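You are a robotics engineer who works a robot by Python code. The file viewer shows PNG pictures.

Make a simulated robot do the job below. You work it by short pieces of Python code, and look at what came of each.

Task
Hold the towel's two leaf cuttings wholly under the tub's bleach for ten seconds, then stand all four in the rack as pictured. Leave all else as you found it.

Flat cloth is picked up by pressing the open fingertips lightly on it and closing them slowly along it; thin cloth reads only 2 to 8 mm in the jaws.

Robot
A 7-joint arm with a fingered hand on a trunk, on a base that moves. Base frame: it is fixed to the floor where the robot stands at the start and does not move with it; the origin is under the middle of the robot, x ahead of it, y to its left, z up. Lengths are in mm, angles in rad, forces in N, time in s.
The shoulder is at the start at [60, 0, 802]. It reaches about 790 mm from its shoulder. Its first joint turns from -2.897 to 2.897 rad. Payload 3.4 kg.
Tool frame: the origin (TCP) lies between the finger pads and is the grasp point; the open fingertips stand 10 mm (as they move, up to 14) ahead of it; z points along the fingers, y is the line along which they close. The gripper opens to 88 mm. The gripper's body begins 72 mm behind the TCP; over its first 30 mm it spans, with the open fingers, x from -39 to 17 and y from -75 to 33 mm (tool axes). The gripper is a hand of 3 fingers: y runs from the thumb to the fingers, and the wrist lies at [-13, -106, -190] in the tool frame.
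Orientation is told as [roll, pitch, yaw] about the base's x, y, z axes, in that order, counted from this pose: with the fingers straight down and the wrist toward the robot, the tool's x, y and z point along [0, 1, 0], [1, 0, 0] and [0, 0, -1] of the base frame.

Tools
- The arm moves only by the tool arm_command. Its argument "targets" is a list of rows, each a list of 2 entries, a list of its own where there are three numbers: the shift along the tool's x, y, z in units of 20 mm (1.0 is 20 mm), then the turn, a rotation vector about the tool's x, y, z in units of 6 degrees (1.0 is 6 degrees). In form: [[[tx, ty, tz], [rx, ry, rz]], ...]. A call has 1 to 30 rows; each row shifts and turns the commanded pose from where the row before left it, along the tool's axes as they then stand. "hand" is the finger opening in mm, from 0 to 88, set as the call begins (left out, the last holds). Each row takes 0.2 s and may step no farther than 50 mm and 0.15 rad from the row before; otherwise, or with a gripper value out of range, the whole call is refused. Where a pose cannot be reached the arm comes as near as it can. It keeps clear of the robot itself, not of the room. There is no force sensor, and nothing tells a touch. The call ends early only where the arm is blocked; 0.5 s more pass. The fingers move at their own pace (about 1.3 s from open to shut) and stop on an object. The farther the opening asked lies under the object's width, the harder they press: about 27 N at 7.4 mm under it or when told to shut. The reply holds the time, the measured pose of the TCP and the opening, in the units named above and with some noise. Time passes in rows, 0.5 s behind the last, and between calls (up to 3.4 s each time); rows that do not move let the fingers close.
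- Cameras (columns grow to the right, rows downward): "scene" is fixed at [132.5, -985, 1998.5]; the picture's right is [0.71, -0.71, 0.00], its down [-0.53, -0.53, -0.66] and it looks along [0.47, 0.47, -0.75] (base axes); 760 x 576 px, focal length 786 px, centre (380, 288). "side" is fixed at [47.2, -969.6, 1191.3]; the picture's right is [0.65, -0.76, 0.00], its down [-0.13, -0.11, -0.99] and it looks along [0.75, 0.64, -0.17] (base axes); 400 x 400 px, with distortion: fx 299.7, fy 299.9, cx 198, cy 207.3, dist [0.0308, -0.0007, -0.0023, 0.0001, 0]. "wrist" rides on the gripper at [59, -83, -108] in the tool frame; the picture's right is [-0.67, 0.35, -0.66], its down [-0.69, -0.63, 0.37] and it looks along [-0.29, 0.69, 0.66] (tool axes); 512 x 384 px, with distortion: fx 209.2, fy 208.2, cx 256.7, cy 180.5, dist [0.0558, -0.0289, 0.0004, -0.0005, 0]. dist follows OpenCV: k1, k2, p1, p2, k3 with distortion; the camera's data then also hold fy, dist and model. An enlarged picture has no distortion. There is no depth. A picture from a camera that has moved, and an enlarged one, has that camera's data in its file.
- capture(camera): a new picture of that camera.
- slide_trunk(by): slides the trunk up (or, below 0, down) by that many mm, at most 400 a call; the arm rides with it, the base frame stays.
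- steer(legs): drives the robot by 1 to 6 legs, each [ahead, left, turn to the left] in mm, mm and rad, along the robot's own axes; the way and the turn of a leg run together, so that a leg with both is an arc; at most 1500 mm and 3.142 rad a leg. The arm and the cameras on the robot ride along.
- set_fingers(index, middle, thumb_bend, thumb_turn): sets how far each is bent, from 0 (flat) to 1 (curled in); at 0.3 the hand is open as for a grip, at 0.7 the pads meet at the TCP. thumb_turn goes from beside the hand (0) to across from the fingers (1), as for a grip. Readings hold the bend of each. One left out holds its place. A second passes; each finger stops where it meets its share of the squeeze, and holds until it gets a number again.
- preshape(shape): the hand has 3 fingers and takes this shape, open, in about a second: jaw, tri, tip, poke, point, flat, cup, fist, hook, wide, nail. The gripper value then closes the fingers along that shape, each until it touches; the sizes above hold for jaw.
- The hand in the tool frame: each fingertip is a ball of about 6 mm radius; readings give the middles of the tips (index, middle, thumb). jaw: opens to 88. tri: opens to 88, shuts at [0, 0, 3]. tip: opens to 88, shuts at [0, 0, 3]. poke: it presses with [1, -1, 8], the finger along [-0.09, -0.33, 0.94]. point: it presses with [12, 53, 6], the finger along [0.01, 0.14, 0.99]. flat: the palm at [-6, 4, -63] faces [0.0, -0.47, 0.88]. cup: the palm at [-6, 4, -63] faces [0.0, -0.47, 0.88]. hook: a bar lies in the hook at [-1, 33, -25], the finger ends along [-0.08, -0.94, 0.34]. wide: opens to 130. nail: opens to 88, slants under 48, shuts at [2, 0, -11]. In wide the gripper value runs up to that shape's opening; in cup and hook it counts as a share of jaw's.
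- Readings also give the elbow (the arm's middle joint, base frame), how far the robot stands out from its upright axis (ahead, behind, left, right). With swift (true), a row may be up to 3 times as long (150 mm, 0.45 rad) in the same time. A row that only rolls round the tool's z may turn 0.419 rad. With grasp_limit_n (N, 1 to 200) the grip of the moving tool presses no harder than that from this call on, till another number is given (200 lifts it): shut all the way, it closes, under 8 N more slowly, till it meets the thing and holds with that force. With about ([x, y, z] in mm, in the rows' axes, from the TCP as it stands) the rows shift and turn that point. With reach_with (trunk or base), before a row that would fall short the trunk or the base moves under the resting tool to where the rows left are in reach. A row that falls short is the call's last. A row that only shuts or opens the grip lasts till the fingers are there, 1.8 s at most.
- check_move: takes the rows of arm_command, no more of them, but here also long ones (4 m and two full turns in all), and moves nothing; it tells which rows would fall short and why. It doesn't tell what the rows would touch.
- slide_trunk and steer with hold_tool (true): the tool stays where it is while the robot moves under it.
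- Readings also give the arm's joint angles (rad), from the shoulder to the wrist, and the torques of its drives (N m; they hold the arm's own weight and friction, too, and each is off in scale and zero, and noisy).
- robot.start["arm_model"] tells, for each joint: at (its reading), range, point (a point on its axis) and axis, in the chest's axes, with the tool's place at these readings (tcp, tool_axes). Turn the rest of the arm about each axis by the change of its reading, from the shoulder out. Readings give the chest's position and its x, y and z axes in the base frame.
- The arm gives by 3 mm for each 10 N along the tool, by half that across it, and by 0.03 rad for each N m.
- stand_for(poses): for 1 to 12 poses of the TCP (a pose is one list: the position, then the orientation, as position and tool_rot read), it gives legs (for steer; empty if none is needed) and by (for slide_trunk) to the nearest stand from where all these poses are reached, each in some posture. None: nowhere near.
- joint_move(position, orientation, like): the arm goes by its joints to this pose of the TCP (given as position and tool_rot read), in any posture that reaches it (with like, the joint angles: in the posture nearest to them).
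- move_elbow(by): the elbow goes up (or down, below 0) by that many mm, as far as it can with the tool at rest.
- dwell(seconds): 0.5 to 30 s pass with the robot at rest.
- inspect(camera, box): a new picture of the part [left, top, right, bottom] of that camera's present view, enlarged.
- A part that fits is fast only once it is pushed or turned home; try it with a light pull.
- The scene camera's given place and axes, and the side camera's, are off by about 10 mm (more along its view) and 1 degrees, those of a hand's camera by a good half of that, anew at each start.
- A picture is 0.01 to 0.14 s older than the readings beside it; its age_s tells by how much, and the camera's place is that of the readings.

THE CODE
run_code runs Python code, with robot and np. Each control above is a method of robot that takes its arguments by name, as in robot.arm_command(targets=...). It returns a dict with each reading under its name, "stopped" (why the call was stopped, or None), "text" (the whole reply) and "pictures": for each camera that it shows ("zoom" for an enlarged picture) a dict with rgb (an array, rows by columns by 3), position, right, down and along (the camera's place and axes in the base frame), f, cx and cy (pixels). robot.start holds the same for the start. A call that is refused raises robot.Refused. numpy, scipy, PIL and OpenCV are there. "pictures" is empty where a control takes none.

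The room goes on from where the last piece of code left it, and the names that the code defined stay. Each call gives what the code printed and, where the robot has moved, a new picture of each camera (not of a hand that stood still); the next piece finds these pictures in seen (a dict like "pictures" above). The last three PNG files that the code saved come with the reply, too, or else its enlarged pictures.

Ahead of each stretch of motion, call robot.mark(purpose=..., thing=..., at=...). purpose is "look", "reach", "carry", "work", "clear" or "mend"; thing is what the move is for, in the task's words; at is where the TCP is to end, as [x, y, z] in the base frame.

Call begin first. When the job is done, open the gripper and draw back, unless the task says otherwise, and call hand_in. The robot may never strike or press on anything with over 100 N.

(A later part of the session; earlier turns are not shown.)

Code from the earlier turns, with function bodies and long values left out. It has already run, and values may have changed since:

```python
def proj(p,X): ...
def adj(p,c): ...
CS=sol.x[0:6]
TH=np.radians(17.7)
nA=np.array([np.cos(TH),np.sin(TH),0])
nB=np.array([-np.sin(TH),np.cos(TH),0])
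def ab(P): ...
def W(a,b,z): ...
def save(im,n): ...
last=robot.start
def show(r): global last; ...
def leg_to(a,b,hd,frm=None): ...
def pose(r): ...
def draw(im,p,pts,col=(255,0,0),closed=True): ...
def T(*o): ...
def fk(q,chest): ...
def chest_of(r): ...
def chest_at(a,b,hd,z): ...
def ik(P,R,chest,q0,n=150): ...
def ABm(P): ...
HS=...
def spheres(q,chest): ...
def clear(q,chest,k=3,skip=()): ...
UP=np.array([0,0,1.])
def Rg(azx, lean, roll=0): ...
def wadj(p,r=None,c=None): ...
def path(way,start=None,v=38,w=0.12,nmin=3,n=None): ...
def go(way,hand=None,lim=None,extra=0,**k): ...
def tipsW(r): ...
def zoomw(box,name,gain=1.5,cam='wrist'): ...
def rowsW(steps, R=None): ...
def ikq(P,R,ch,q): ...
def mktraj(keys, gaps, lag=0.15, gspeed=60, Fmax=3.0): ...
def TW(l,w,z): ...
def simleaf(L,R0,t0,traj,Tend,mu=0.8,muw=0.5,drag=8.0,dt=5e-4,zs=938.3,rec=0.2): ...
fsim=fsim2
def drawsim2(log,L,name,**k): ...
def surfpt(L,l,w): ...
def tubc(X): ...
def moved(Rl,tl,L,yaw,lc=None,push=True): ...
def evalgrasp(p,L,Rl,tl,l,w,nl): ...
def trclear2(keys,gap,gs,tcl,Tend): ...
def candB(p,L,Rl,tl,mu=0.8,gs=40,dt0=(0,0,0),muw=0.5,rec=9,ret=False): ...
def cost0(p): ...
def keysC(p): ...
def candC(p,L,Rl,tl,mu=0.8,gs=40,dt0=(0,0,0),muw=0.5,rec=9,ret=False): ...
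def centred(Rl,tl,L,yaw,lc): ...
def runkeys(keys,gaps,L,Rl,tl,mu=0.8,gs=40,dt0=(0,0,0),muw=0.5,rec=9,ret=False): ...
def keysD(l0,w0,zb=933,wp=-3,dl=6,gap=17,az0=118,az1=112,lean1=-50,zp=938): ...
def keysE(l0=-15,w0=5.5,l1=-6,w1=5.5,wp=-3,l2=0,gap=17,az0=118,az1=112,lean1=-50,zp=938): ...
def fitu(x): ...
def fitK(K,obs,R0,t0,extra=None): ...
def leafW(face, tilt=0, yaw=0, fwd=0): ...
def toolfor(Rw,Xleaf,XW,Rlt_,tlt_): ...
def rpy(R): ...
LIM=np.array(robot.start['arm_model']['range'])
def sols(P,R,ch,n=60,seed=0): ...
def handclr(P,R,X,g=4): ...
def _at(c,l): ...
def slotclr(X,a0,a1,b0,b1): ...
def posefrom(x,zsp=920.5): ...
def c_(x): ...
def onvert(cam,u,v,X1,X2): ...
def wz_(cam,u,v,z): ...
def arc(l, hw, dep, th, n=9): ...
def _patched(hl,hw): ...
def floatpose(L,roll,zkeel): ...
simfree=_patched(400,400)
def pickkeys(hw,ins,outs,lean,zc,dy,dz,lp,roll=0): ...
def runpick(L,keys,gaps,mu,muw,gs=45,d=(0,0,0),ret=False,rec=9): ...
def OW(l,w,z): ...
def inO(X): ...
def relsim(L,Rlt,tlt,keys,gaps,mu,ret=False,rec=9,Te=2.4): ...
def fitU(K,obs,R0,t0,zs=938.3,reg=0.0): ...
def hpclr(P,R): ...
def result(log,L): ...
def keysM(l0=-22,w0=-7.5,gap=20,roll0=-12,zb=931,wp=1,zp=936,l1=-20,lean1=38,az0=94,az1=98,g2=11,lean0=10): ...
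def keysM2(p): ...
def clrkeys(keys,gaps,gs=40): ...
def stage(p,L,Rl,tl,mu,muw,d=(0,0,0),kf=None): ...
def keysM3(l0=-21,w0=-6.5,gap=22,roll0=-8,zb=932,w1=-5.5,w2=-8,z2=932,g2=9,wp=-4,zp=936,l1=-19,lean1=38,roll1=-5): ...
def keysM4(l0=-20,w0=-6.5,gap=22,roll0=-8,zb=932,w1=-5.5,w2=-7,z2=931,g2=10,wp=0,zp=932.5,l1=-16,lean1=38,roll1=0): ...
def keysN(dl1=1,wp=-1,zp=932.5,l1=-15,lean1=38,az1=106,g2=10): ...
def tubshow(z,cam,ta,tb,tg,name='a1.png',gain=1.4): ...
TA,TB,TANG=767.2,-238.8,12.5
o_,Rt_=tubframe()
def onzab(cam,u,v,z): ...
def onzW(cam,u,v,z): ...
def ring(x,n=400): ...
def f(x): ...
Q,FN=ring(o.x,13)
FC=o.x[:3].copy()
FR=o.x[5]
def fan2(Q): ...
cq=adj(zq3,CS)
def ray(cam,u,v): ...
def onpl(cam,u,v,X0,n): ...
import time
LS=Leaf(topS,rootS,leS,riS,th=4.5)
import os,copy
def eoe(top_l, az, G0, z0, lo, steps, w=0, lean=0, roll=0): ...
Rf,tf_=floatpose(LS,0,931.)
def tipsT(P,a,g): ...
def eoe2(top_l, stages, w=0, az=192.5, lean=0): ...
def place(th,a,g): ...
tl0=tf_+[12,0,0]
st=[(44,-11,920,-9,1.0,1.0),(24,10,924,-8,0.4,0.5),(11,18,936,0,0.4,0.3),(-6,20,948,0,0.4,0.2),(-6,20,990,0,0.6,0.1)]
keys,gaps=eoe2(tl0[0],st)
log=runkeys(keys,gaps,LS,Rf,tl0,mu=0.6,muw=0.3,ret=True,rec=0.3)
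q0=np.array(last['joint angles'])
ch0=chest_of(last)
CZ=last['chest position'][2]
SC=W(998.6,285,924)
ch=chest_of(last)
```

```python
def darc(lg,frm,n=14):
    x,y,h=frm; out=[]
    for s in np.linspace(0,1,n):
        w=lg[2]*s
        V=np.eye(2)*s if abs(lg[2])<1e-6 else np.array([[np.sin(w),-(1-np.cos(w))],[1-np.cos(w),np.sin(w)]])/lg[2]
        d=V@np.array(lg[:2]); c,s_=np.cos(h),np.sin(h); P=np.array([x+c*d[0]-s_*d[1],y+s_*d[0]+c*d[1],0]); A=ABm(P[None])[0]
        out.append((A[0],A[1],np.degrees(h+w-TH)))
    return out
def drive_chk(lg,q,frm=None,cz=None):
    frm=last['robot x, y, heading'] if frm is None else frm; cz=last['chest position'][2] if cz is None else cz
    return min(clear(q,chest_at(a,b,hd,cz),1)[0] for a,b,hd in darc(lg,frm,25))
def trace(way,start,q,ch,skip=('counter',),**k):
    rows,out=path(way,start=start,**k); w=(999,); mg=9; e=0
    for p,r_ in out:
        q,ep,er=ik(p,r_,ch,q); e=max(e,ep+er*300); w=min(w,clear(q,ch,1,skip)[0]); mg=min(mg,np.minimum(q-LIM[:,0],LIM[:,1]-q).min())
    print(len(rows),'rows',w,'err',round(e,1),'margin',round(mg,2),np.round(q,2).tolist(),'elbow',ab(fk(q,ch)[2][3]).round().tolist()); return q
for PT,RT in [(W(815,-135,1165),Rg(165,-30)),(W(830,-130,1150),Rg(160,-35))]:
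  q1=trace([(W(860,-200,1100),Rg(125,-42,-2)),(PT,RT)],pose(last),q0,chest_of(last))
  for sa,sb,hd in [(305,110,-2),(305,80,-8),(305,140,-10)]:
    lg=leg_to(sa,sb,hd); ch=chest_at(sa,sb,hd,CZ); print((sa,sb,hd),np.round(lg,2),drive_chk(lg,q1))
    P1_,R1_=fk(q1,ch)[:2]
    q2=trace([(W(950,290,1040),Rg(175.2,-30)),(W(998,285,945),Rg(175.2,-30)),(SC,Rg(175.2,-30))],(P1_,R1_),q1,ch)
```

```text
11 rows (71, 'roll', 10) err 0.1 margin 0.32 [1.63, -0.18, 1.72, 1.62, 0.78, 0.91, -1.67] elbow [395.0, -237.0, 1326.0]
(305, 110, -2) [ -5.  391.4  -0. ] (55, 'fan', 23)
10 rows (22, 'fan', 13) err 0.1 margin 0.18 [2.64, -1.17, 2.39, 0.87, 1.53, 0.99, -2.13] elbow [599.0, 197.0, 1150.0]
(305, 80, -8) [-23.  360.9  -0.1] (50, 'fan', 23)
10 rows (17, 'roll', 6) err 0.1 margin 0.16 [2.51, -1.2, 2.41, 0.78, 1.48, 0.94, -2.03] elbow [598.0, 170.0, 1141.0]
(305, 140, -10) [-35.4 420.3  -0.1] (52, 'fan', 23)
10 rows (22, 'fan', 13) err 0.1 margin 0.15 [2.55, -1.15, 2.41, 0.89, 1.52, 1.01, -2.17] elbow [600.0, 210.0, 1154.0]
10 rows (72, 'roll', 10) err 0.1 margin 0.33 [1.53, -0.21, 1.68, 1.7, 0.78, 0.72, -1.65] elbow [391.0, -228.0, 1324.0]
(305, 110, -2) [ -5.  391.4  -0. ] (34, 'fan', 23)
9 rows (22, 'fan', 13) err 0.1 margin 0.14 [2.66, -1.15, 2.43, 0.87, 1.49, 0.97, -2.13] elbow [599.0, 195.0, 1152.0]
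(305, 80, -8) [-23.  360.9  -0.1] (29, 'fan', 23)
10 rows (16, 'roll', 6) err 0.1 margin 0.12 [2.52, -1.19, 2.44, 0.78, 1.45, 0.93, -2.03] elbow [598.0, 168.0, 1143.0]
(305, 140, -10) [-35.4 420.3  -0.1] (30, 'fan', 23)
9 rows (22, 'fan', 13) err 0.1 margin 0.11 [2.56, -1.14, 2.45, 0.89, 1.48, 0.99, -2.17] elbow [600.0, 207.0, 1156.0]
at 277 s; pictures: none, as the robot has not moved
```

```python
robot.mark(purpose='reach',thing='square leaf cutting',at=[float(x) for x in SC])
PT,RT=W(815,-135,1165),Rg(165,-30)
r=go([(W(860,-200,1100),Rg(125,-42,-2)),(PT,RT)],hand=43)
q1=np.array(last['joint angles']); CZ=last['chest position'][2]
for sa,sb,hd in [(305,135,-6),(305,135,-1.6)]:
    lg=leg_to(sa,sb,hd); ch=chest_at(sa,sb,hd,CZ); print((sa,sb,hd),np.round(lg,2),drive_chk(lg,q1))
    P1_,R1_=fk(q1,ch)[:2]
    q2=trace([(W(950,290,1040),Rg(175.2,-30)),(W(998,285,945),Rg(175.2,-30)),(SC,Rg(175.2,-30))],(P1_,R1_),q1,ch)
```

```text
{'t': 280.0, 'stopped': None, 'position': [818.8, 117.6, 1165.2], 'tool_rot': [-0.519, 0.0, 1.613], 'finger_gap': 42.3, 'joint angles': [1.641, -0.202, 1.71, 1.614, 0.817, 0.927, -1.684], 'robot x, y, heading': [369.2, -177.5, 0.281], 'stands out': [532.0, 262.0, 264.0, 261.0], 'trunk travel left (down, up)': [-545.0, 45.0]} ab [ 815.8 -136.9 1165.2] elbow [ 395.9 -231.3 1326.6]
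miss [ 0.8 -1.9  0.2] [-0.   0.3 -0.3] tips [[0.0, 26.3, 3.5], [-6.4, -3.3, -38.9], [-0.1, -28.9, 2.5]] [0.5, 0.93, 0.51, 1.0]
(305, 135, -6) [-20.4 416.   -0.1] (52, 'fan', 23)
10 rows (22, 'fan', 13) err 0.1 margin 0.17 [2.61, -1.15, 2.4, 0.9, 1.53, 1.01, -2.18] elbow [600.0, 211.0, 1154.0]
(305, 135, -1.6) [ -4.4 416.4  -0. ] (54, 'fan', 23)
10 rows (22, 'fan', 13) err 0.1 margin 0.18 [2.68, -1.15, 2.38, 0.9, 1.55, 1.02, -2.19] elbow [601.0, 215.0, 1154.0]
at 280 s; pictures: scene, wrist, side
```

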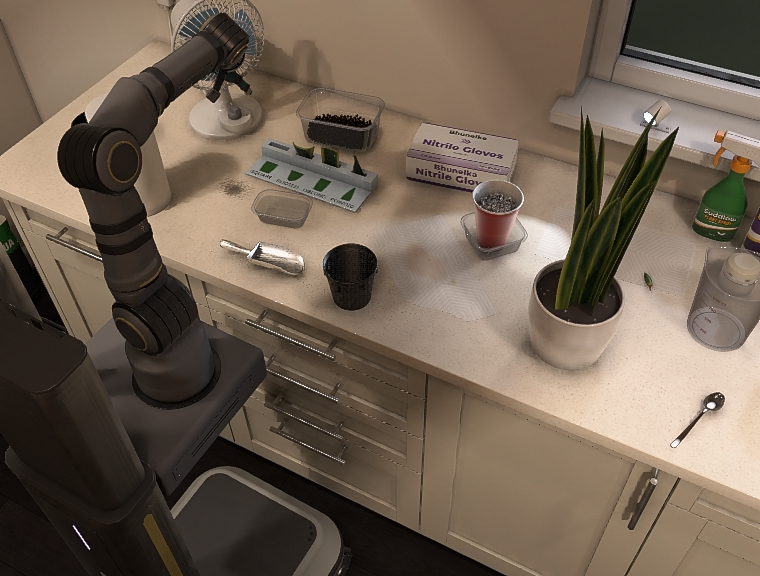

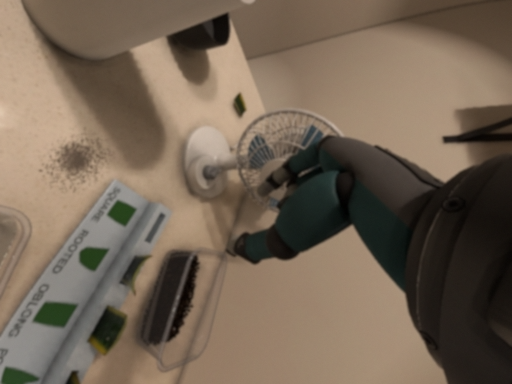

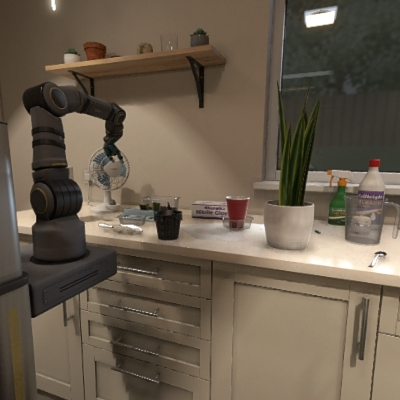

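```python
zw=zoomw([150,0,400,230],'z1.png',1.4); cw=wadj(zw)
im=np.clip(zw['rgb']*1.4,0,255).astype('u1').copy()
Q,_=ring(np.r_[FC,np.radians(-114.7),0,FR],60); draw(im,cw,np.array([W(*q) for q in Q]))
draw(im,cw,np.array([W(973,312.1,920),W(968.6,262.5,920),W(1024.7,262.8,920),W(1028.2,302.4,920)]),(0,255,255))
t=np.linspace(0,6.28,40); draw(im,cw,np.array([W(1000+84*np.cos(x),72+84*np.sin(x),915) for x in t]),(0,0,255))
draw(im,cw,np.array([W(755+62*np.cos(x),215+62*np.sin(x),1002) for x in t]),(0,0,255))
save(im,'z1.png')
```

```text
at 280 s; pictures: z1.png
```

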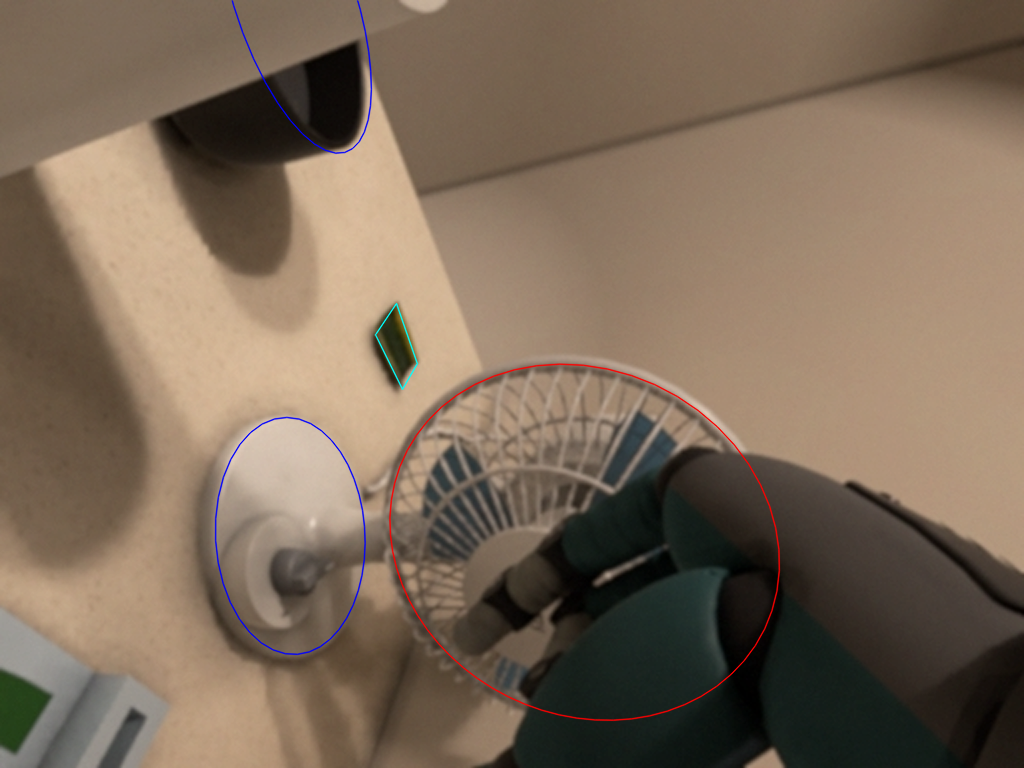

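```python
lg=leg_to(303,135,-2.0); print(lg,drive_chk(lg,q1))
r=show(robot.steer(legs=[[float(x) for x in lg]])); print(r['text'][:200] if r['stopped'] else '')
x,y,h=last['robot x, y, heading']; print(ab(np.array([x,y,0])),np.degrees(h-TH))
q1=np.array(last['joint angles'])
q2=trace([(W(950,290,1040),Rg(175.2,-30)),(W(998,285,945),Rg(175.2,-30)),(SC,Rg(175.2,-30))],pose(last),q1,chest_of(last))
```

```text
[-7.83669646265849, 416.3065253454219, -0.006983307436890129] (55, 'fan', 23)
{'t': 282.6, 'stopped': None, 'position': [701.1, 510.3, 1166.5], 'tool_rot': [-0.518, -0.001, 1.603], 'finger_gap': 42.3, 'joint angles': [1.639, -0.201, 1.709, 1.614, 0.817, 0.927, -1.684], 'robot x, y, heading': [251.0, 215.9, 0.269], 'stands out': [532.0, 260.0, 280.0, 264.0], 'trunk travel left (down, up)': [-544.0, 46.0]} ab [ 823.1  273.  1166.5] elbow [ 402.4  180.4 1325.9]

[304.8 129.4   0. ] -2.287435310980854
10 rows (22, 'fan', 13) err 0.1 margin 0.18 [2.67, -1.16, 2.39, 0.88, 1.54, 1.01, -2.17] elbow [600.0, 210.0, 1152.0]
at 283 s; pictures: scene, wrist, side
```

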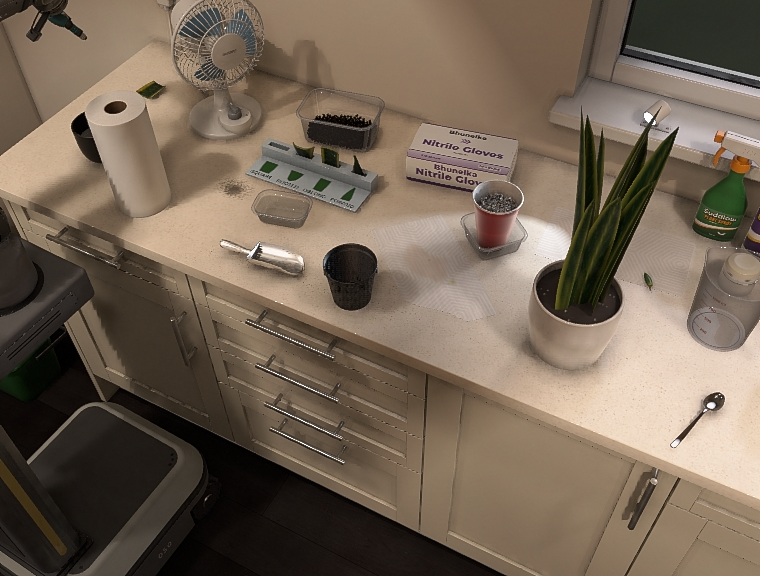

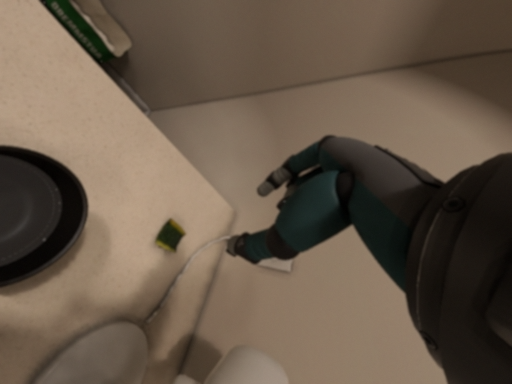

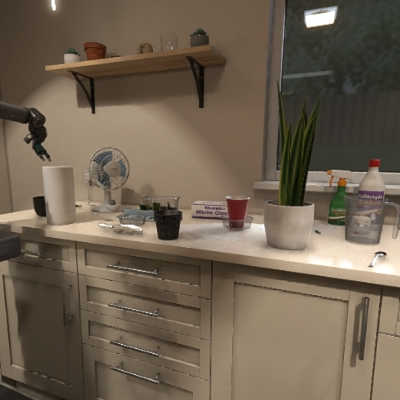

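```python
zw1=zoomw([135,205,205,265],'z1.png',1.5); cw1=wadj(zw1)
SQK=np.array([W(973,312.1,920),W(968.6,262.5,920),W(1028.2,302.4,920),W(1024.7,262.8,920)])
print([proj(cw1,X).round() for X in SQK])
zt=zoomw([245,183,320,236],'z2.png',1.2,cam='scene'); tubshow(zt,adj(zt,CS),TA,TB,TANG,'z2.png',1.2)
zw2=zoomw([100,280,330,384],'z3.png',1.5); cw2=wadj(zw2)
im=np.clip(zw2['rgb']*1.5,0,255).astype('u1').copy(); draw(im,cw2,np.array([W(*q) for q in Q]))
e1=np.cross(FN,[0,0,1])
for d in (60,100,130): draw(im,cw2,np.array([W(*(FC-FN*d+42*(np.cos(x)*e1+np.sin(x)*np.array([0,0,1])))) for x in t]),(0,0,255))
save(im,'z3.png')
```

```text
[array([504., 167.]), array([311., 483.]), array([698., 373.]), array([570., 611.])]
at 283 s; pictures: z1.png, z2.png, z3.png
```

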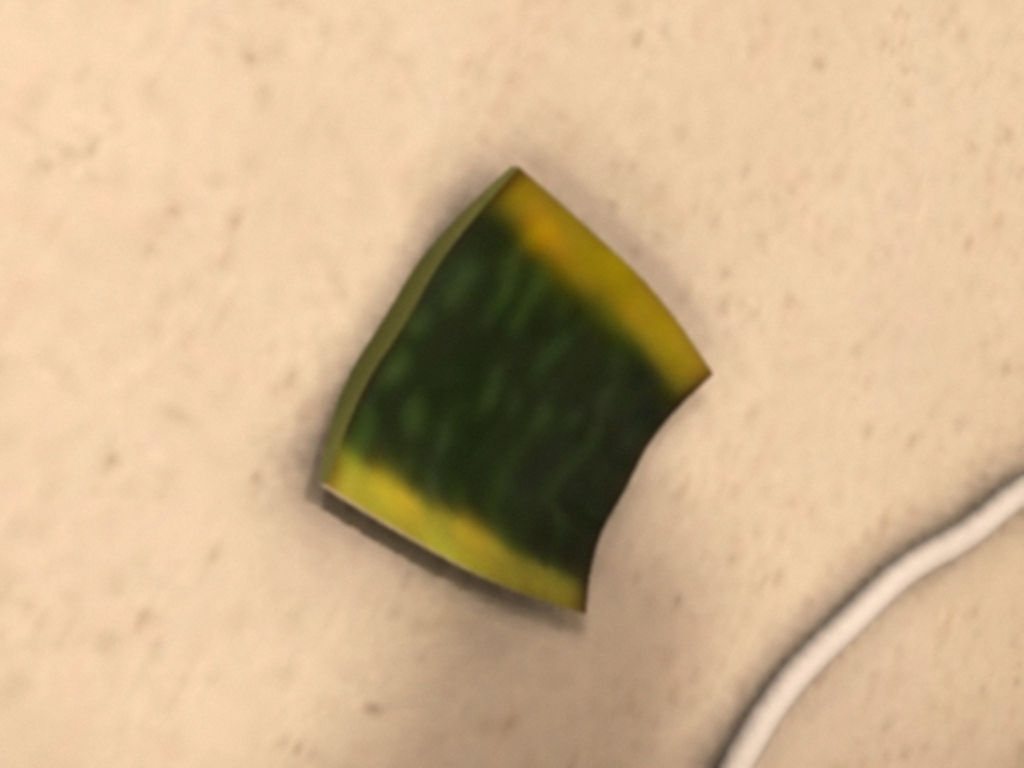

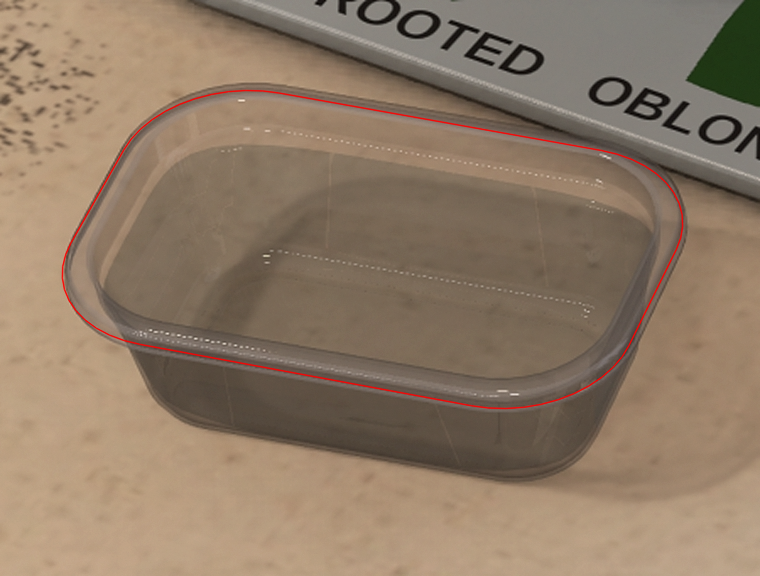

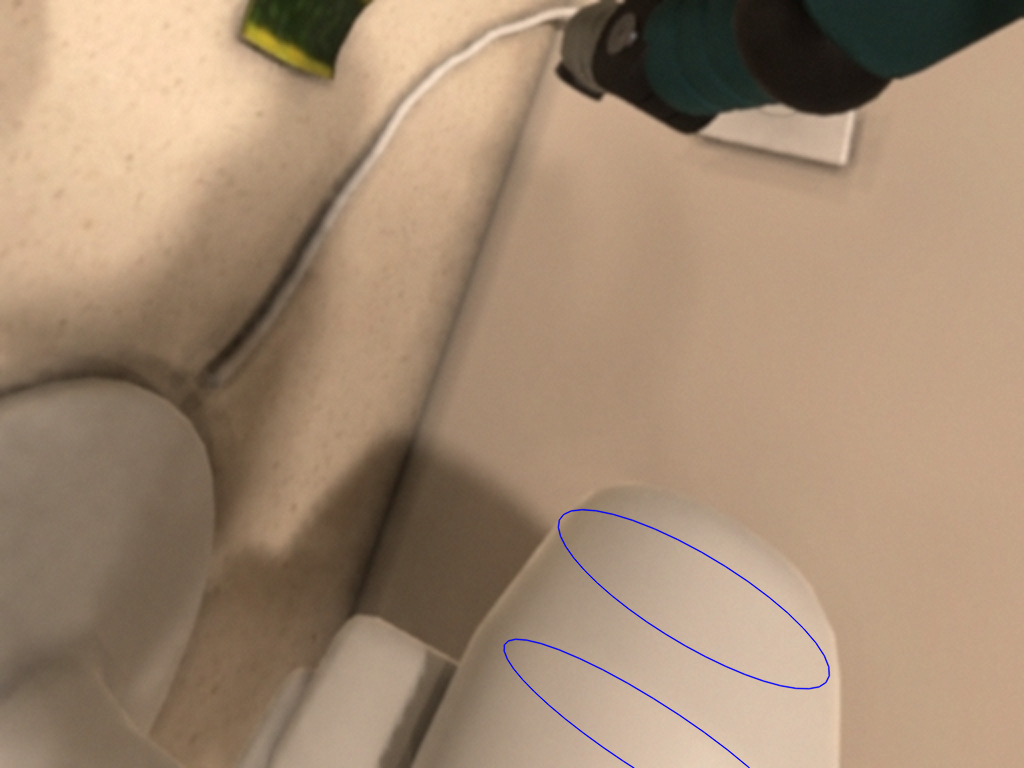

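```python
oS=[(140,315),(382,417),(425,145),(617,224)]; oW1=[(518,167),(323,485),(711,374),(586,611)]
for s_,w_ in zip(oS,oW1): print(T((cq,*s_),(cw1,*w_)),ab(onzW(cw1,*w_,920)))
for lean in (-30,):
  for ins,outs,zc,dy in [(3.5,2.5,10,6),(3.5,2.5,8.5,6),(3.5,2.5,10,12),(3.5,2.5,10,0),(6,2.5,11,6)]:
    keys,gaps,gap=pickkeys(24.4,ins,outs,lean,zc,dy,2,28)
    print(lean,ins,outs,zc,dy,round(gap,1),[runpick(LS,keys,gaps,mu,0.5) for mu in (0.6,1.0)])
```

```text
(array([975. , 313.5, 919.2]), [0.8, 0.8]) [975.4 313.3 920. ]
(array([969.7, 263. , 920.1]), [0.8, 0.8]) [970.7 262.9 920. ]
(array([1029.7,  303.3,  919.9]), [1.0, 1.0]) [1031.   303.5  920. ]
(array([1026.3,  263.7,  920. ]), [1.1, 1.1]) [1027.8  263.8  920. ]
-30 3.5 2.5 10 6 42.4 [(True, [26.3, 9.1], [0.9, -0.0, -0.4], [-0.1, 1.0, -0.2]), (True, [26.8, 18.1], [0.9, 0.0, -0.5], [-0.2, 0.9, -0.4])]
-30 3.5 2.5 8.5 6 42.4 [(True, [25.5, -3.1], [0.9, -0.0, -0.4], [-0.2, 0.9, -0.4]), (True, [25.4, -5.0], [0.9, 0.0, -0.5], [-0.2, 0.9, -0.3])]
-30 3.5 2.5 10 12 42.4 [(True, [26.2, 7.0], [0.9, 0.0, -0.4], [-0.1, 1.0, -0.2]), (True, [26.9, 18.6], [0.9, 0.0, -0.5], [-0.2, 0.9, -0.4])]
-30 3.5 2.5 10 0 42.4 [(True, [26.5, 12.3], [0.9, -0.0, -0.5], [-0.1, 1.0, -0.3]), (True, [26.8, 18.4], [0.9, 0.0, -0.5], [-0.2, 0.9, -0.4])]
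-30 6 2.5 11 6 39.9 [(True, [26.9, 23.8], [0.9, -0.0, -0.4], [-0.2, 0.9, -0.5]), (True, [26.9, 23.0], [0.9, -0.0, -0.4], [-0.2, 0.9, -0.4])]
at 283 s; pictures: none, as the robot has not moved
```

```python
R180=np.diag([-1.,-1,1])
def pickB(ins,outs,lean,zc,dy,dz,lp,mu,muw=0.5,d=(0,0,0),roll=0,rec=9):
    keys,gaps,gap=pickkeys(24.4,ins,outs,lean,zc,dy,dz,-lp,roll)
    keys=[(t_,P_,(TANG+90,a_[1],a_[2])) for t_,P_,a_ in keys]
    tr=mktraj(keys,gaps,gspeed=45)
    log,tf=simfree(LS,R180,np.array([0,0,912.55])+d,tr,keys[-1][0]+0.2,mu=mu,muw=muw,zs=0,rec=rec); return log
def inhand(log):
    e=log[-1]; return e[6].T@e[1],e[6].T@(e[2]-e[7])
IH={}
for nm,(zc,mu) in dict(k=(8.5,0.8),m=(10,0.6),h=(10,1.0)).items():
    log=pickB(3.5,2.5,-30,zc,6,2,28,mu); IH[nm]=inhand(log); print(nm,result(log,LS))
def relplan(Rlt,tlt,roll,wlow,zlow=914.5,l=0,lean=None):
    if lean is None: lean=-np.degrees(np.arctan2(Rlt[2,0],-Rlt[0,0]))
    a=(TANG+90,lean,roll); R=Rt_.T@Rg(*a); X=(LS.V@Rlt.T+tlt)@R.T; i=X[:,2].argmin()
    P=np.array([l-X[:,0].mean(),wlow-X[:,1].min(),zlow-X[i,2]]); return P,a,X+P
for nm in IH:
    for roll in (-10,-25):
        P,a,X=relplan(*IH[nm],roll,-22); S=fsim(4.5,4.5); C=P+S[:,:3]@(Rt_.T@Rg(*a)).T
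        print(nm,roll,P.round(1),np.round(a,1),'leaf w',X[:,1].min().round(),X[:,1].max().round(),'z',X[:,2].max().round(),'clr',(tubc(C)-S[:,3]).min().round(1))
```

```text
k (np.True_, array([30.8,  4.1,  2. ]), array([-0.8, -0. ,  0.5]), array([-0.2,  0.9, -0.3]))
m (np.True_, array([29.9, -8.9,  3.1]), array([-0.9, -0. ,  0.5]), array([-0.1,  1. , -0.2]))
h (np.True_, array([ 29.5, -18.9,   5.7]), array([-0.9, -0.1,  0.5]), array([-0.3,  0.9, -0.4]))
k -10 [ -1.1  -3.5 930.6] [102.5 -32.  -10. ] leaf w -22.0 5.0 z 956.0 clr 4.5
k -25 [ -1.1   0.  925.3] [102.5 -32.  -25. ] leaf w -22.0 15.0 z 948.0 clr -12.1
m -10 [ -0.3  -0.  944.8] [102.5 -29.3 -10. ] leaf w -22.0 -1.0 z 959.0 clr 8.8
m -25 [ -0.3   7.1 938.1] [102.5 -29.3 -25. ] leaf w -22.0 10.0 z 952.0 clr -6.6
h -10 [  0.6   6.8 950.2] [102.5 -29.7 -10. ] leaf w -22.0 10.0 z 954.0 clr 7.3
h -25 [  0.6  15.  941.9] [102.5 -29.7 -25. ] leaf w -22.0 19.0 z 945.0 clr -8.2
at 283 s; pictures: none, as the robot has not moved
```

```python
import multiprocessing as mp
def relkeys(Rlt,tlt,roll,wlow,G,w1,z1,w2,z2,roll2=None,zlow=914.5):
    P,a,X=relplan(Rlt,tlt,roll,wlow,zlow); a2=a if roll2 is None else (a[0],a[1],roll2)
    keys=[(0,P,a),(0.4,P,a),(0.8,P+[0,w1,z1],a),(1.5,P+[0,w2,z2],a2),(2.0,np.r_[P[0],P[1]+w2,max(968,P[2]+z2+8)],a2)]
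    return keys,[(0,3.2),(0.1,G)]
def relrun(args,ret=False,rec=9):
    ih,prm,mu=args; keys,gaps=relkeys(*ih,*prm)
    R=Rt_.T@Rg(*keys[0][2]); tr=mktraj(keys,gaps,gspeed=65)
    log,tf=simleaf(LS,R@ih[0],keys[0][1]+R@ih[1],tr,3.0,mu=mu,muw=0.4,rec=rec)
    if ret: return log
    e=log[-1]; tr=mktraj(keys,gaps,gspeed=65); st_={}; m=99
    for t_ in np.arange(0,2.4,0.04):
        C,rad=tr(t_,st_); m=min(m,(tubc(C)-rad).min())
    return np.round(e[1][:,2],2).tolist(),np.round(e[1]@LS.c+e[2],0).tolist(),round(m,1),round(tf,2)
def pmap(f,args):
    with mp.get_context('fork').Pool(2) as p: return p.map(f,args,1)
import sys,types
def pmap(f,args):
    import pickle
    rd,wr=os.pipe(); pid=os.fork()
    if pid==0:
        try: res=[f(a) for a in args[1::2]]
        except Exception as e: res=[repr(e)]*len(args[1::2])
        with os.fdopen(wr,'wb') as fh: pickle.dump(res,fh)
        os._exit(0)
    os.close(wr); r0=[f(a) for a in args[0::2]]
    with os.fdopen(rd,'rb') as fh: r1=pickle.load(fh)
    os.waitpid(pid,0); out=[None]*len(args); out[0::2]=r0; out[1::2]=r1; return out
jobs=[(nm,prm,mu) for nm,prm in [('k',(-10,-24,15,2,4,14,28)),('k',(-5,-24,18,3,6,17,28)),('m',(-10,-24,16,2,1,14,12)),('m',(-10,-24,20,2,1,10,12)),('h',(-10,-24,16,2,1,8,10)),('h',(-10,-24,20,0,1,4,10))] for mu in (0.5,1.0)]
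t0=time.time(); res=pmap(lambda j: relrun((IH[j[0]],j[1],j[2])),jobs)
for j,r_ in zip(jobs,res): print(j,r_)
print(time.time()-t0)
```

```text
('k', (-10, -24, 15, 2, 4, 14, 28), 0.5) ([0.0, -0.0, 1.0], [1.0, -1.0, 935.0], np.float64(1.8), np.float64(0.19))
('k', (-10, -24, 15, 2, 4, 14, 28), 1.0) ([-0.0, -0.0, 1.0], [3.0, -1.0, 935.0], np.float64(1.8), np.float64(0.17))
('k', (-5, -24, 18, 3, 6, 17, 28), 0.5) ([0.0, -0.0, 1.0], [1.0, -2.0, 935.0], np.float64(-1.0), np.float64(0.19))
('k', (-5, -24, 18, 3, 6, 17, 28), 1.0) ([0.0, -0.0, 1.0], [1.0, -2.0, 935.0], np.float64(-1.0), np.float64(0.17))
('m', (-10, -24, 16, 2, 1, 14, 12), 0.5) ([0.0, -0.0, 1.0], [2.0, -2.0, 935.0], np.float64(2.4), np.float64(0.19))
('m', (-10, -24, 16, 2, 1, 14, 12), 1.0) ([0.0, -0.0, 1.0], [2.0, -3.0, 935.0], np.float64(2.4), np.float64(0.11))
('m', (-10, -24, 20, 2, 1, 10, 12), 0.5) ([0.0, 0.0, 1.0], [2.0, -2.0, 935.0], np.float64(2.6), np.float64(0.19))
('m', (-10, -24, 20, 2, 1, 10, 12), 1.0) ([-0.0, 0.0, 1.0], [3.0, -2.0, 935.0], np.float64(2.6), np.float64(0.11))
('h', (-10, -24, 16, 2, 1, 8, 10), 0.5) ([-0.0, 0.0, 1.0], [3.0, -2.0, 935.0], np.float64(3.1), np.float64(0.34))
('h', (-10, -24, 16, 2, 1, 8, 10), 1.0) ([-0.0, 0.0, 1.0], [3.0, -3.0, 935.0], np.float64(3.1), np.float64(0.34))
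('h', (-10, -24, 20, 0, 1, 4, 10), 0.5) ([-0.0, 0.0, 1.0], [3.0, -2.0, 935.0], np.float64(2.3), np.float64(0.34))
('h', (-10, -24, 20, 0, 1, 4, 10), 1.0) ([0.0, -0.0, 1.0], [3.0, -2.0, 935.0], np.float64(2.3), np.float64(0.34))
22.188156843185425
at 283 s; pictures: none, as the robot has not moved
```

```python
def fanparts(q,ch):
    S=spheres(q,ch); Qq=ABm(S[:,:3]); d=Qq-FC; ax=d@FN; rad=np.linalg.norm(d-ax[:,None]*FN,axis=1)
    dc=np.hypot(np.maximum(rad-70,0),np.maximum(np.abs(ax)-6,0))-42-S[:,3]
    dm=np.hypot(np.maximum(rad-24,0),np.maximum(np.abs(ax+82)-38,0))-22-S[:,3]
    return dc.min().round(),dm.min().round()
CQ=W(1000,285.7,0); AZQ=175.3; LEANQ=-31; RQ=Rg(AZQ,LEANQ); YQ=RQ[:,1]
def tcp_for(tipz,yi=20.9,C=None):
    C=CQ if C is None else C; ti=np.array(last['fingertips'][0]); P=C+YQ*yi+UP*tipz-RQ@ti; return P
PH=tcp_for(934); print(ab(PH))
q2=trace([(W(945,286,1040),Rg(AZQ,LEANQ)),(PH,RQ)],pose(last),q1,chest_of(last)); print(fanparts(q2,chest_of(last)),clear(q2,chest_of(last),4,('counter',)))
q3=ikq(tcp_for(919.5),RQ,chest_of(last),q2); print(fanparts(q3,chest_of(last)),clear(q3,chest_of(last),4,('counter',)))
rows,out=path([(W(945,286,1040),RQ),(PH,RQ)]); print(robot.check_move(targets=rows)['text'][:300])
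```

```text
[997.8 280.5 937. ]
9 rows (18, 'fan', 13) err 0.1 margin 0.19 [2.66, -1.13, 2.38, 0.92, 1.54, 1.02, -2.19] elbow [596.0, 210.0, 1161.0]
(np.float64(18.0), np.float64(32.0)) [(18, 'fan', 13), (45, 'roll', 7), (48, 'bowl', 19), (76, 'fanbase', 15)]
(np.float64(20.0), np.float64(34.0)) [(20, 'fan', 13), (45, 'roll', 7), (48, 'bowl', 19), (66, 'fanbase', 15)]
every row is in reach
fingertips at the last pose, as now bent (base frame): [[862.0, 598.0, 933.0], [853.0, 565.0, 973.0], [874.0, 543.0, 934.0]]
at 283 s; pictures: scene, wrist, side
```

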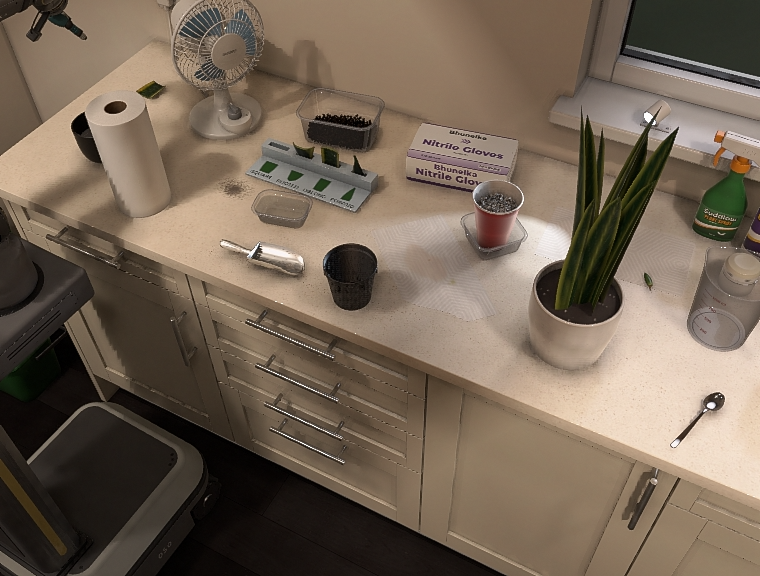

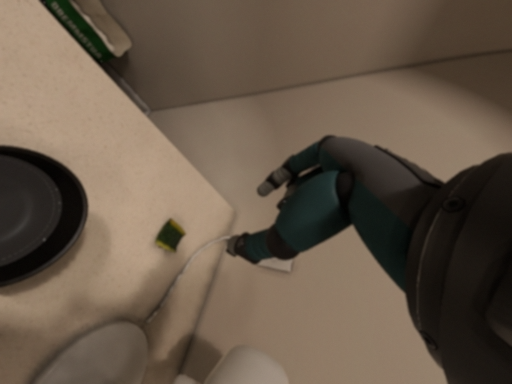

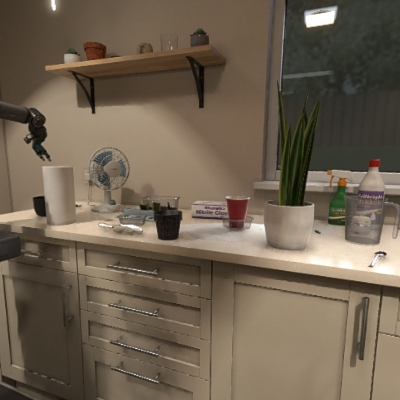

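```python
r=go([(W(940,296,1040),RQ),(PH,RQ)],v=34)
print(fanparts(np.array(last['joint angles']),chest_of(last)))
zw3=zoomw([150,130,330,310],'z1.png',1.5); cw3=wadj(zw3)
zs3=zoomw([120,62,180,112],'z2.png',1.4,cam='scene'); cs3=adj(zs3,CS)
print([proj(cw3,X).round() for X in SQK],[proj(cw3,X).round() for X in tipsW(last)],[proj(cs3,X).round() for X in tipsW(last)],ABm(tipsW(last)).round(1))
```

```text
{'t': 285.2, 'stopped': None, 'position': [865.9, 571.3, 935.0], 'tool_rot': [-0.541, 0.0, 1.794], 'finger_gap': 42.3, 'joint angles': [2.608, -1.197, 2.197, 0.906, 1.705, 1.093, -2.182], 'robot x, y, heading': [251.0, 215.7, 0.269], 'stands out': [701.0, 260.0, 280.0, 263.0], 'trunk travel left (down, up)': [-544.0, 46.0]} ab [998.6 281.  935. ] elbow [ 597.6  225.9 1149. ]
miss [ 0.8  0.5 -2. ] [-0.   0.  -0.2] tips [[0.0, 26.3, 3.5], [-6.4, -3.3, -38.9], [-0.1, -27.7, 3.1]] [0.5, 0.93, 0.51, 1.0]
(np.float64(18.0), np.float64(29.0))
[array([513., 119.]), array([377., 305.]), array([576., 345.]), array([501., 499.])] [array([603., 253.]), array([758., 317.]), array([491., 478.])] [array([316., 220.]), array([319., 135.]), array([505., 297.])] [[1002.7  307.   932. ]
 [ 983.8  279.   971.6]
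 [ 997.9  253.3  932.4]]
at 285 s; pictures: scene, wrist, side, z1.png, z2.png
```

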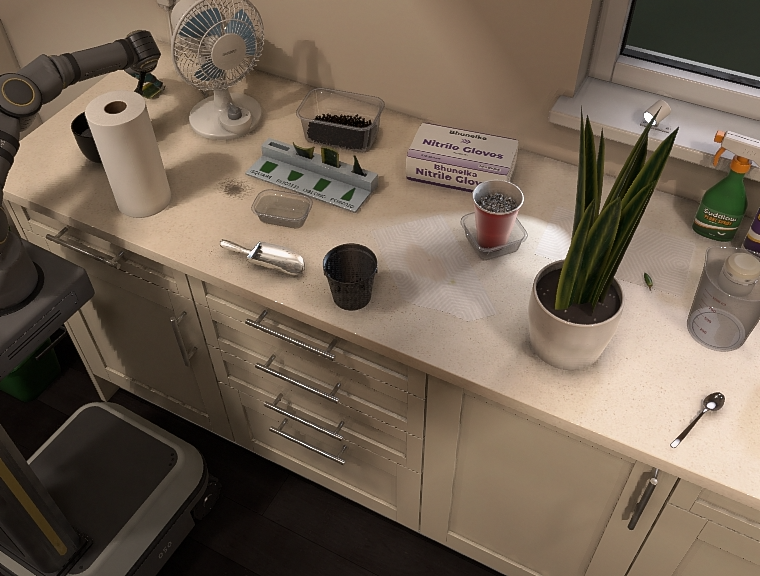

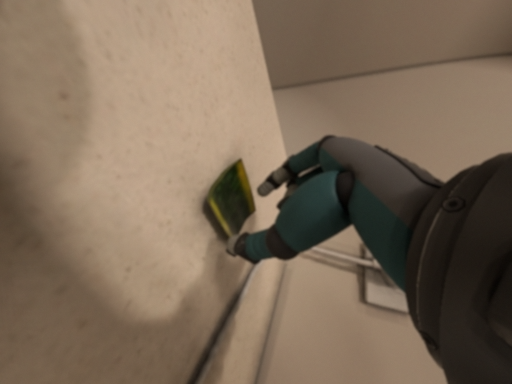

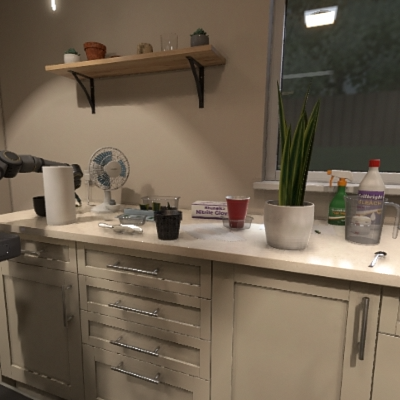

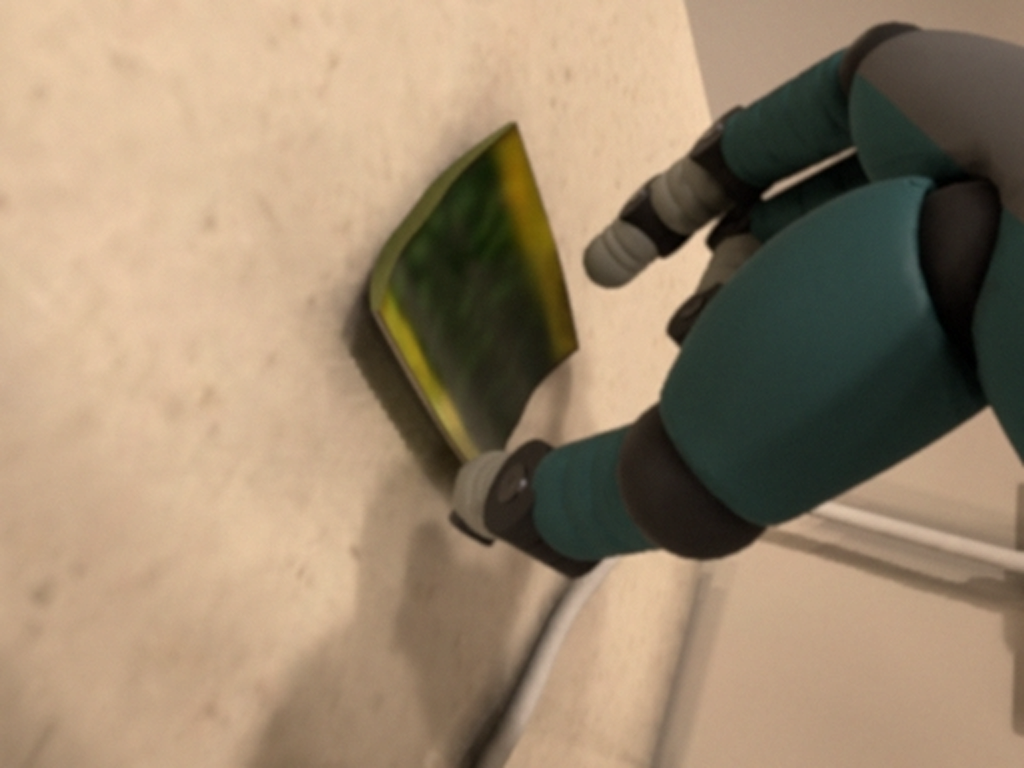

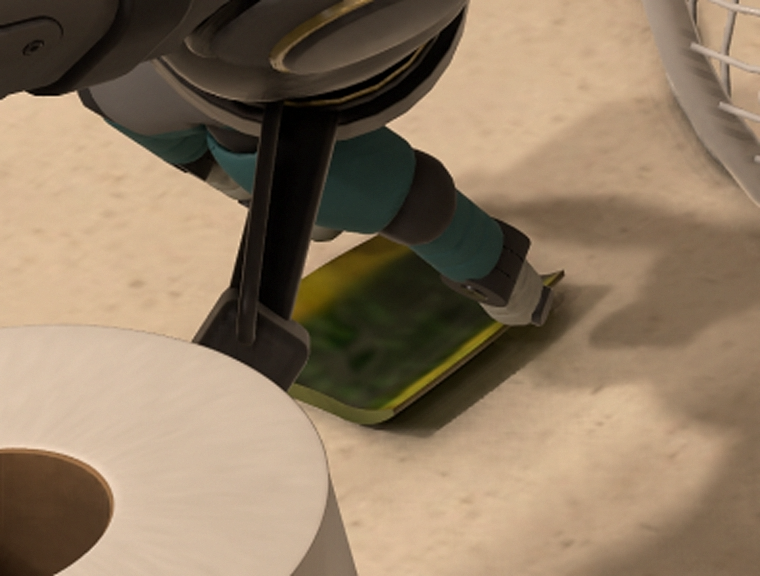

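```python
A_=T((cq,140,315),(cw3,514,123)); B_=T((cq,382,417),(cw3,377,312)); C_=T((cq,425,145),(cw3,578,347)); print(A_,B_,C_)
print(T((cw1,518,167),(cw3,514,123)),T((cw1,323,485),(cw3,377,312)),T((cw1,711,374),(cw3,578,347)))
print('index',T((cs3,325,213),(cw3,611,260)),'thumb',T((cs3,513,295),(cw3,487,484)))
for u,v in [(530,170),(548,225),(565,285)]: print('Lm',ab(onzW(cw3,u,v,920)))
for u,v in [(400,355),(425,398),(450,443)]: print('Rm',ab(onzW(cw3,u,v,919.5)))
```

```text
(array([975.6, 314.7, 917.9]), [0.3, 0.3]) (array([965.6, 259.1, 923.2]), [0.2, 0.2]) (array([1026.6,  300.8,  921.5]), [0.1, 0.1])
(array([975.5, 313.6, 919.1]), [0.5, 0.5]) (array([971.8, 263.3, 918.2]), [0.4, 0.4]) (array([1031.2,  303.8,  919.4]), [0.4, 0.4])
index (array([1004.4,  306.3,  933.2]), [0.5, 0.5]) thumb (array([1000.7,  253.7,  930.8]), [0.3, 0.3])
Lm [984.7 311.1 920. ]
Lm [998.3 309.7 920. ]
Lm [1013.8  307.2  920. ]
Rm [979.3 261.4 919.5]
Rm [990.1 261.  919.5]
Rm [1002.1  260.3  919.5]
at 285 s; pictures: none, as the robot has not moved
```

```python
def rel(d,n,hand=None,lim=None,extra=0):
    P,R=pose(last); rows=[[(R.T@np.array(d,float)/n/20).tolist(),[0,0,0]]]*n+[[[0,0,0],[0,0,0]]]*extra
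    kw={}
    if hand is not None: kw['hand']=hand
    if lim is not None: kw['grasp_limit_n']=lim
    r=show(robot.arm_command(targets=rows,**kw)); print(r['fingertips'],ABm(tipsW(r)).round(1).tolist()); return r
r=rel([0,0,-12.8],4)
zw4=zoomw([170,140,300,290],'z1.png',1.5); cw4=wadj(zw4)
zs4=zoomw([128,70,178,110],'z2.png',1.4,cam='scene')
```

```text
{'t': 286.4, 'stopped': None, 'position': [867.0, 571.8, 922.6], 'tool_rot': [-0.541, -0.002, 1.798], 'finger_gap': 42.4, 'joint angles': [2.609, -1.216, 2.206, 0.909, 1.721, 1.079, -2.203], 'robot x, y, heading': [251.1, 215.7, 0.269], 'stands out': [702.0, 260.0, 280.0, 263.0], 'trunk travel left (down, up)': [-544.0, 46.0]} ab [999.8 281.1 922.6] elbow [ 597.4  221.2 1141.2]
[[0.0, 26.3, 3.5], [-6.4, -3.3, -38.9], [-0.1, -27.7, 3.1]] [[1003.7, 307.2, 919.7], [985.0, 279.0, 959.2], [999.2, 253.4, 919.9]]
at 286 s; pictures: scene, wrist, side, z1.png, z2.png
```

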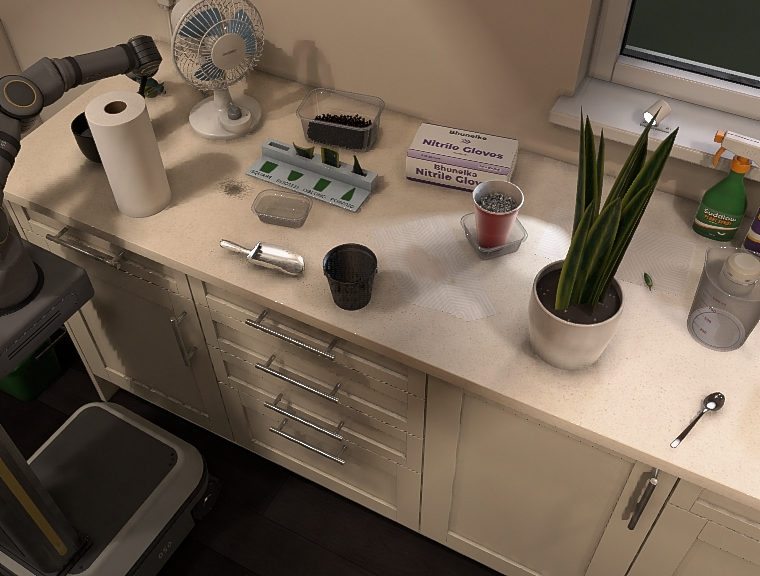

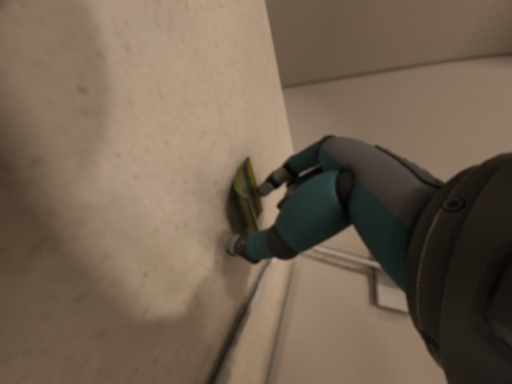

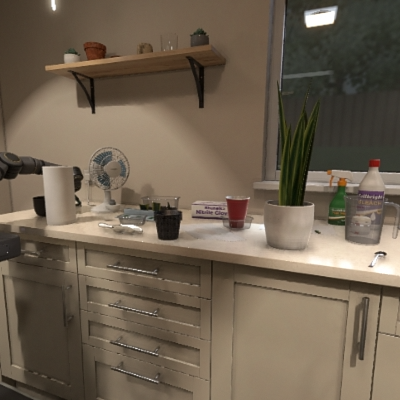

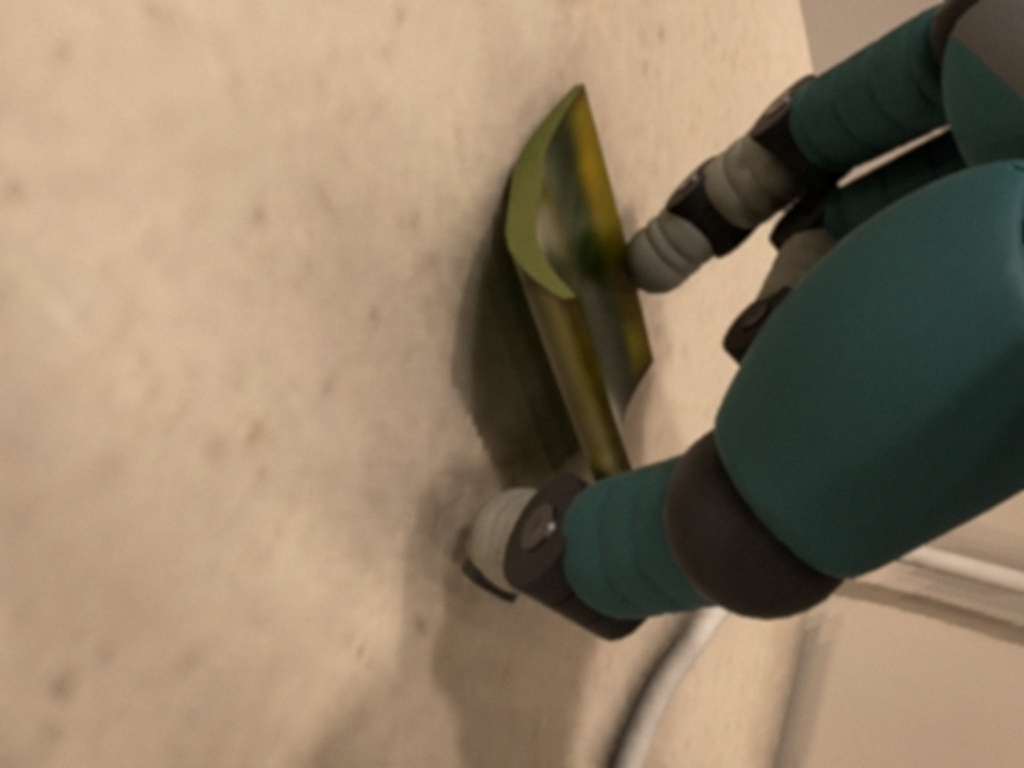

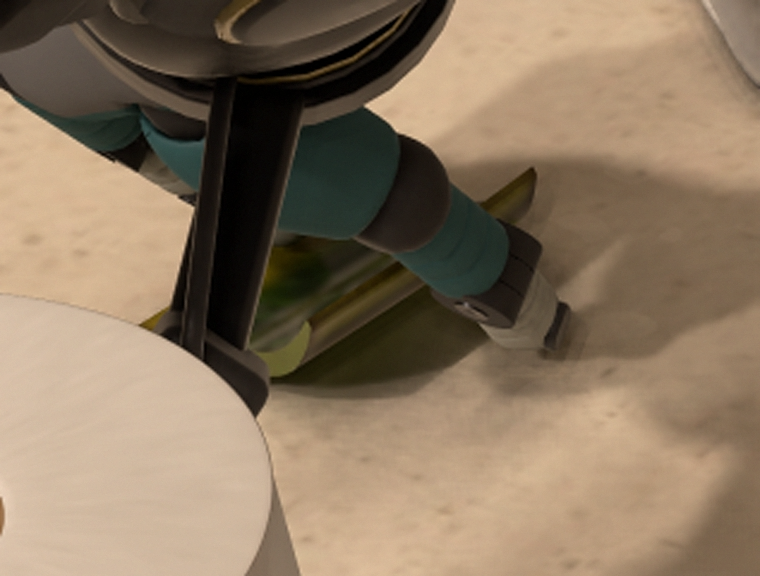

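```python
ya,yb=YQ@nA,YQ@nB
steps=[(ya*1.0,yb*1.0,dz) for dz in (0.2,0.3,0.5,0.5,0.5,0.3)]
r=show(robot.arm_command(targets=rowsW(steps),hand=0,grasp_limit_n=3)); print(r['fingertips'],r['bend'])
zw5=zoomw([170,130,310,280],'z1.png',1.5); cw5=wadj(zw5)
zs5=zoomw([128,70,178,110],'z2.png',1.4,cam='scene')
```

```text
{'t': 288.3, 'stopped': None, 'position': [866.3, 576.6, 926.6], 'tool_rot': [-0.542, -0.004, 1.796], 'finger_gap': 2.8, 'joint angles': [2.602, -1.218, 2.204, 0.897, 1.717, 1.073, -2.185], 'robot x, y, heading': [251.1, 215.7, 0.269], 'stands out': [701.0, 260.0, 280.0, 263.0], 'trunk travel left (down, up)': [-544.0, 46.0]} ab [1000.6  285.9  926.6] elbow [ 594.2  224.2 1141.4]
[[1.5, 8.1, 4.6], [-6.1, -3.2, -41.8], [0.0, -12.3, 3.0]] [0.65, 0.94, 0.67, 1.0]
at 288 s; pictures: scene, wrist, side, z1.png, z2.png
```

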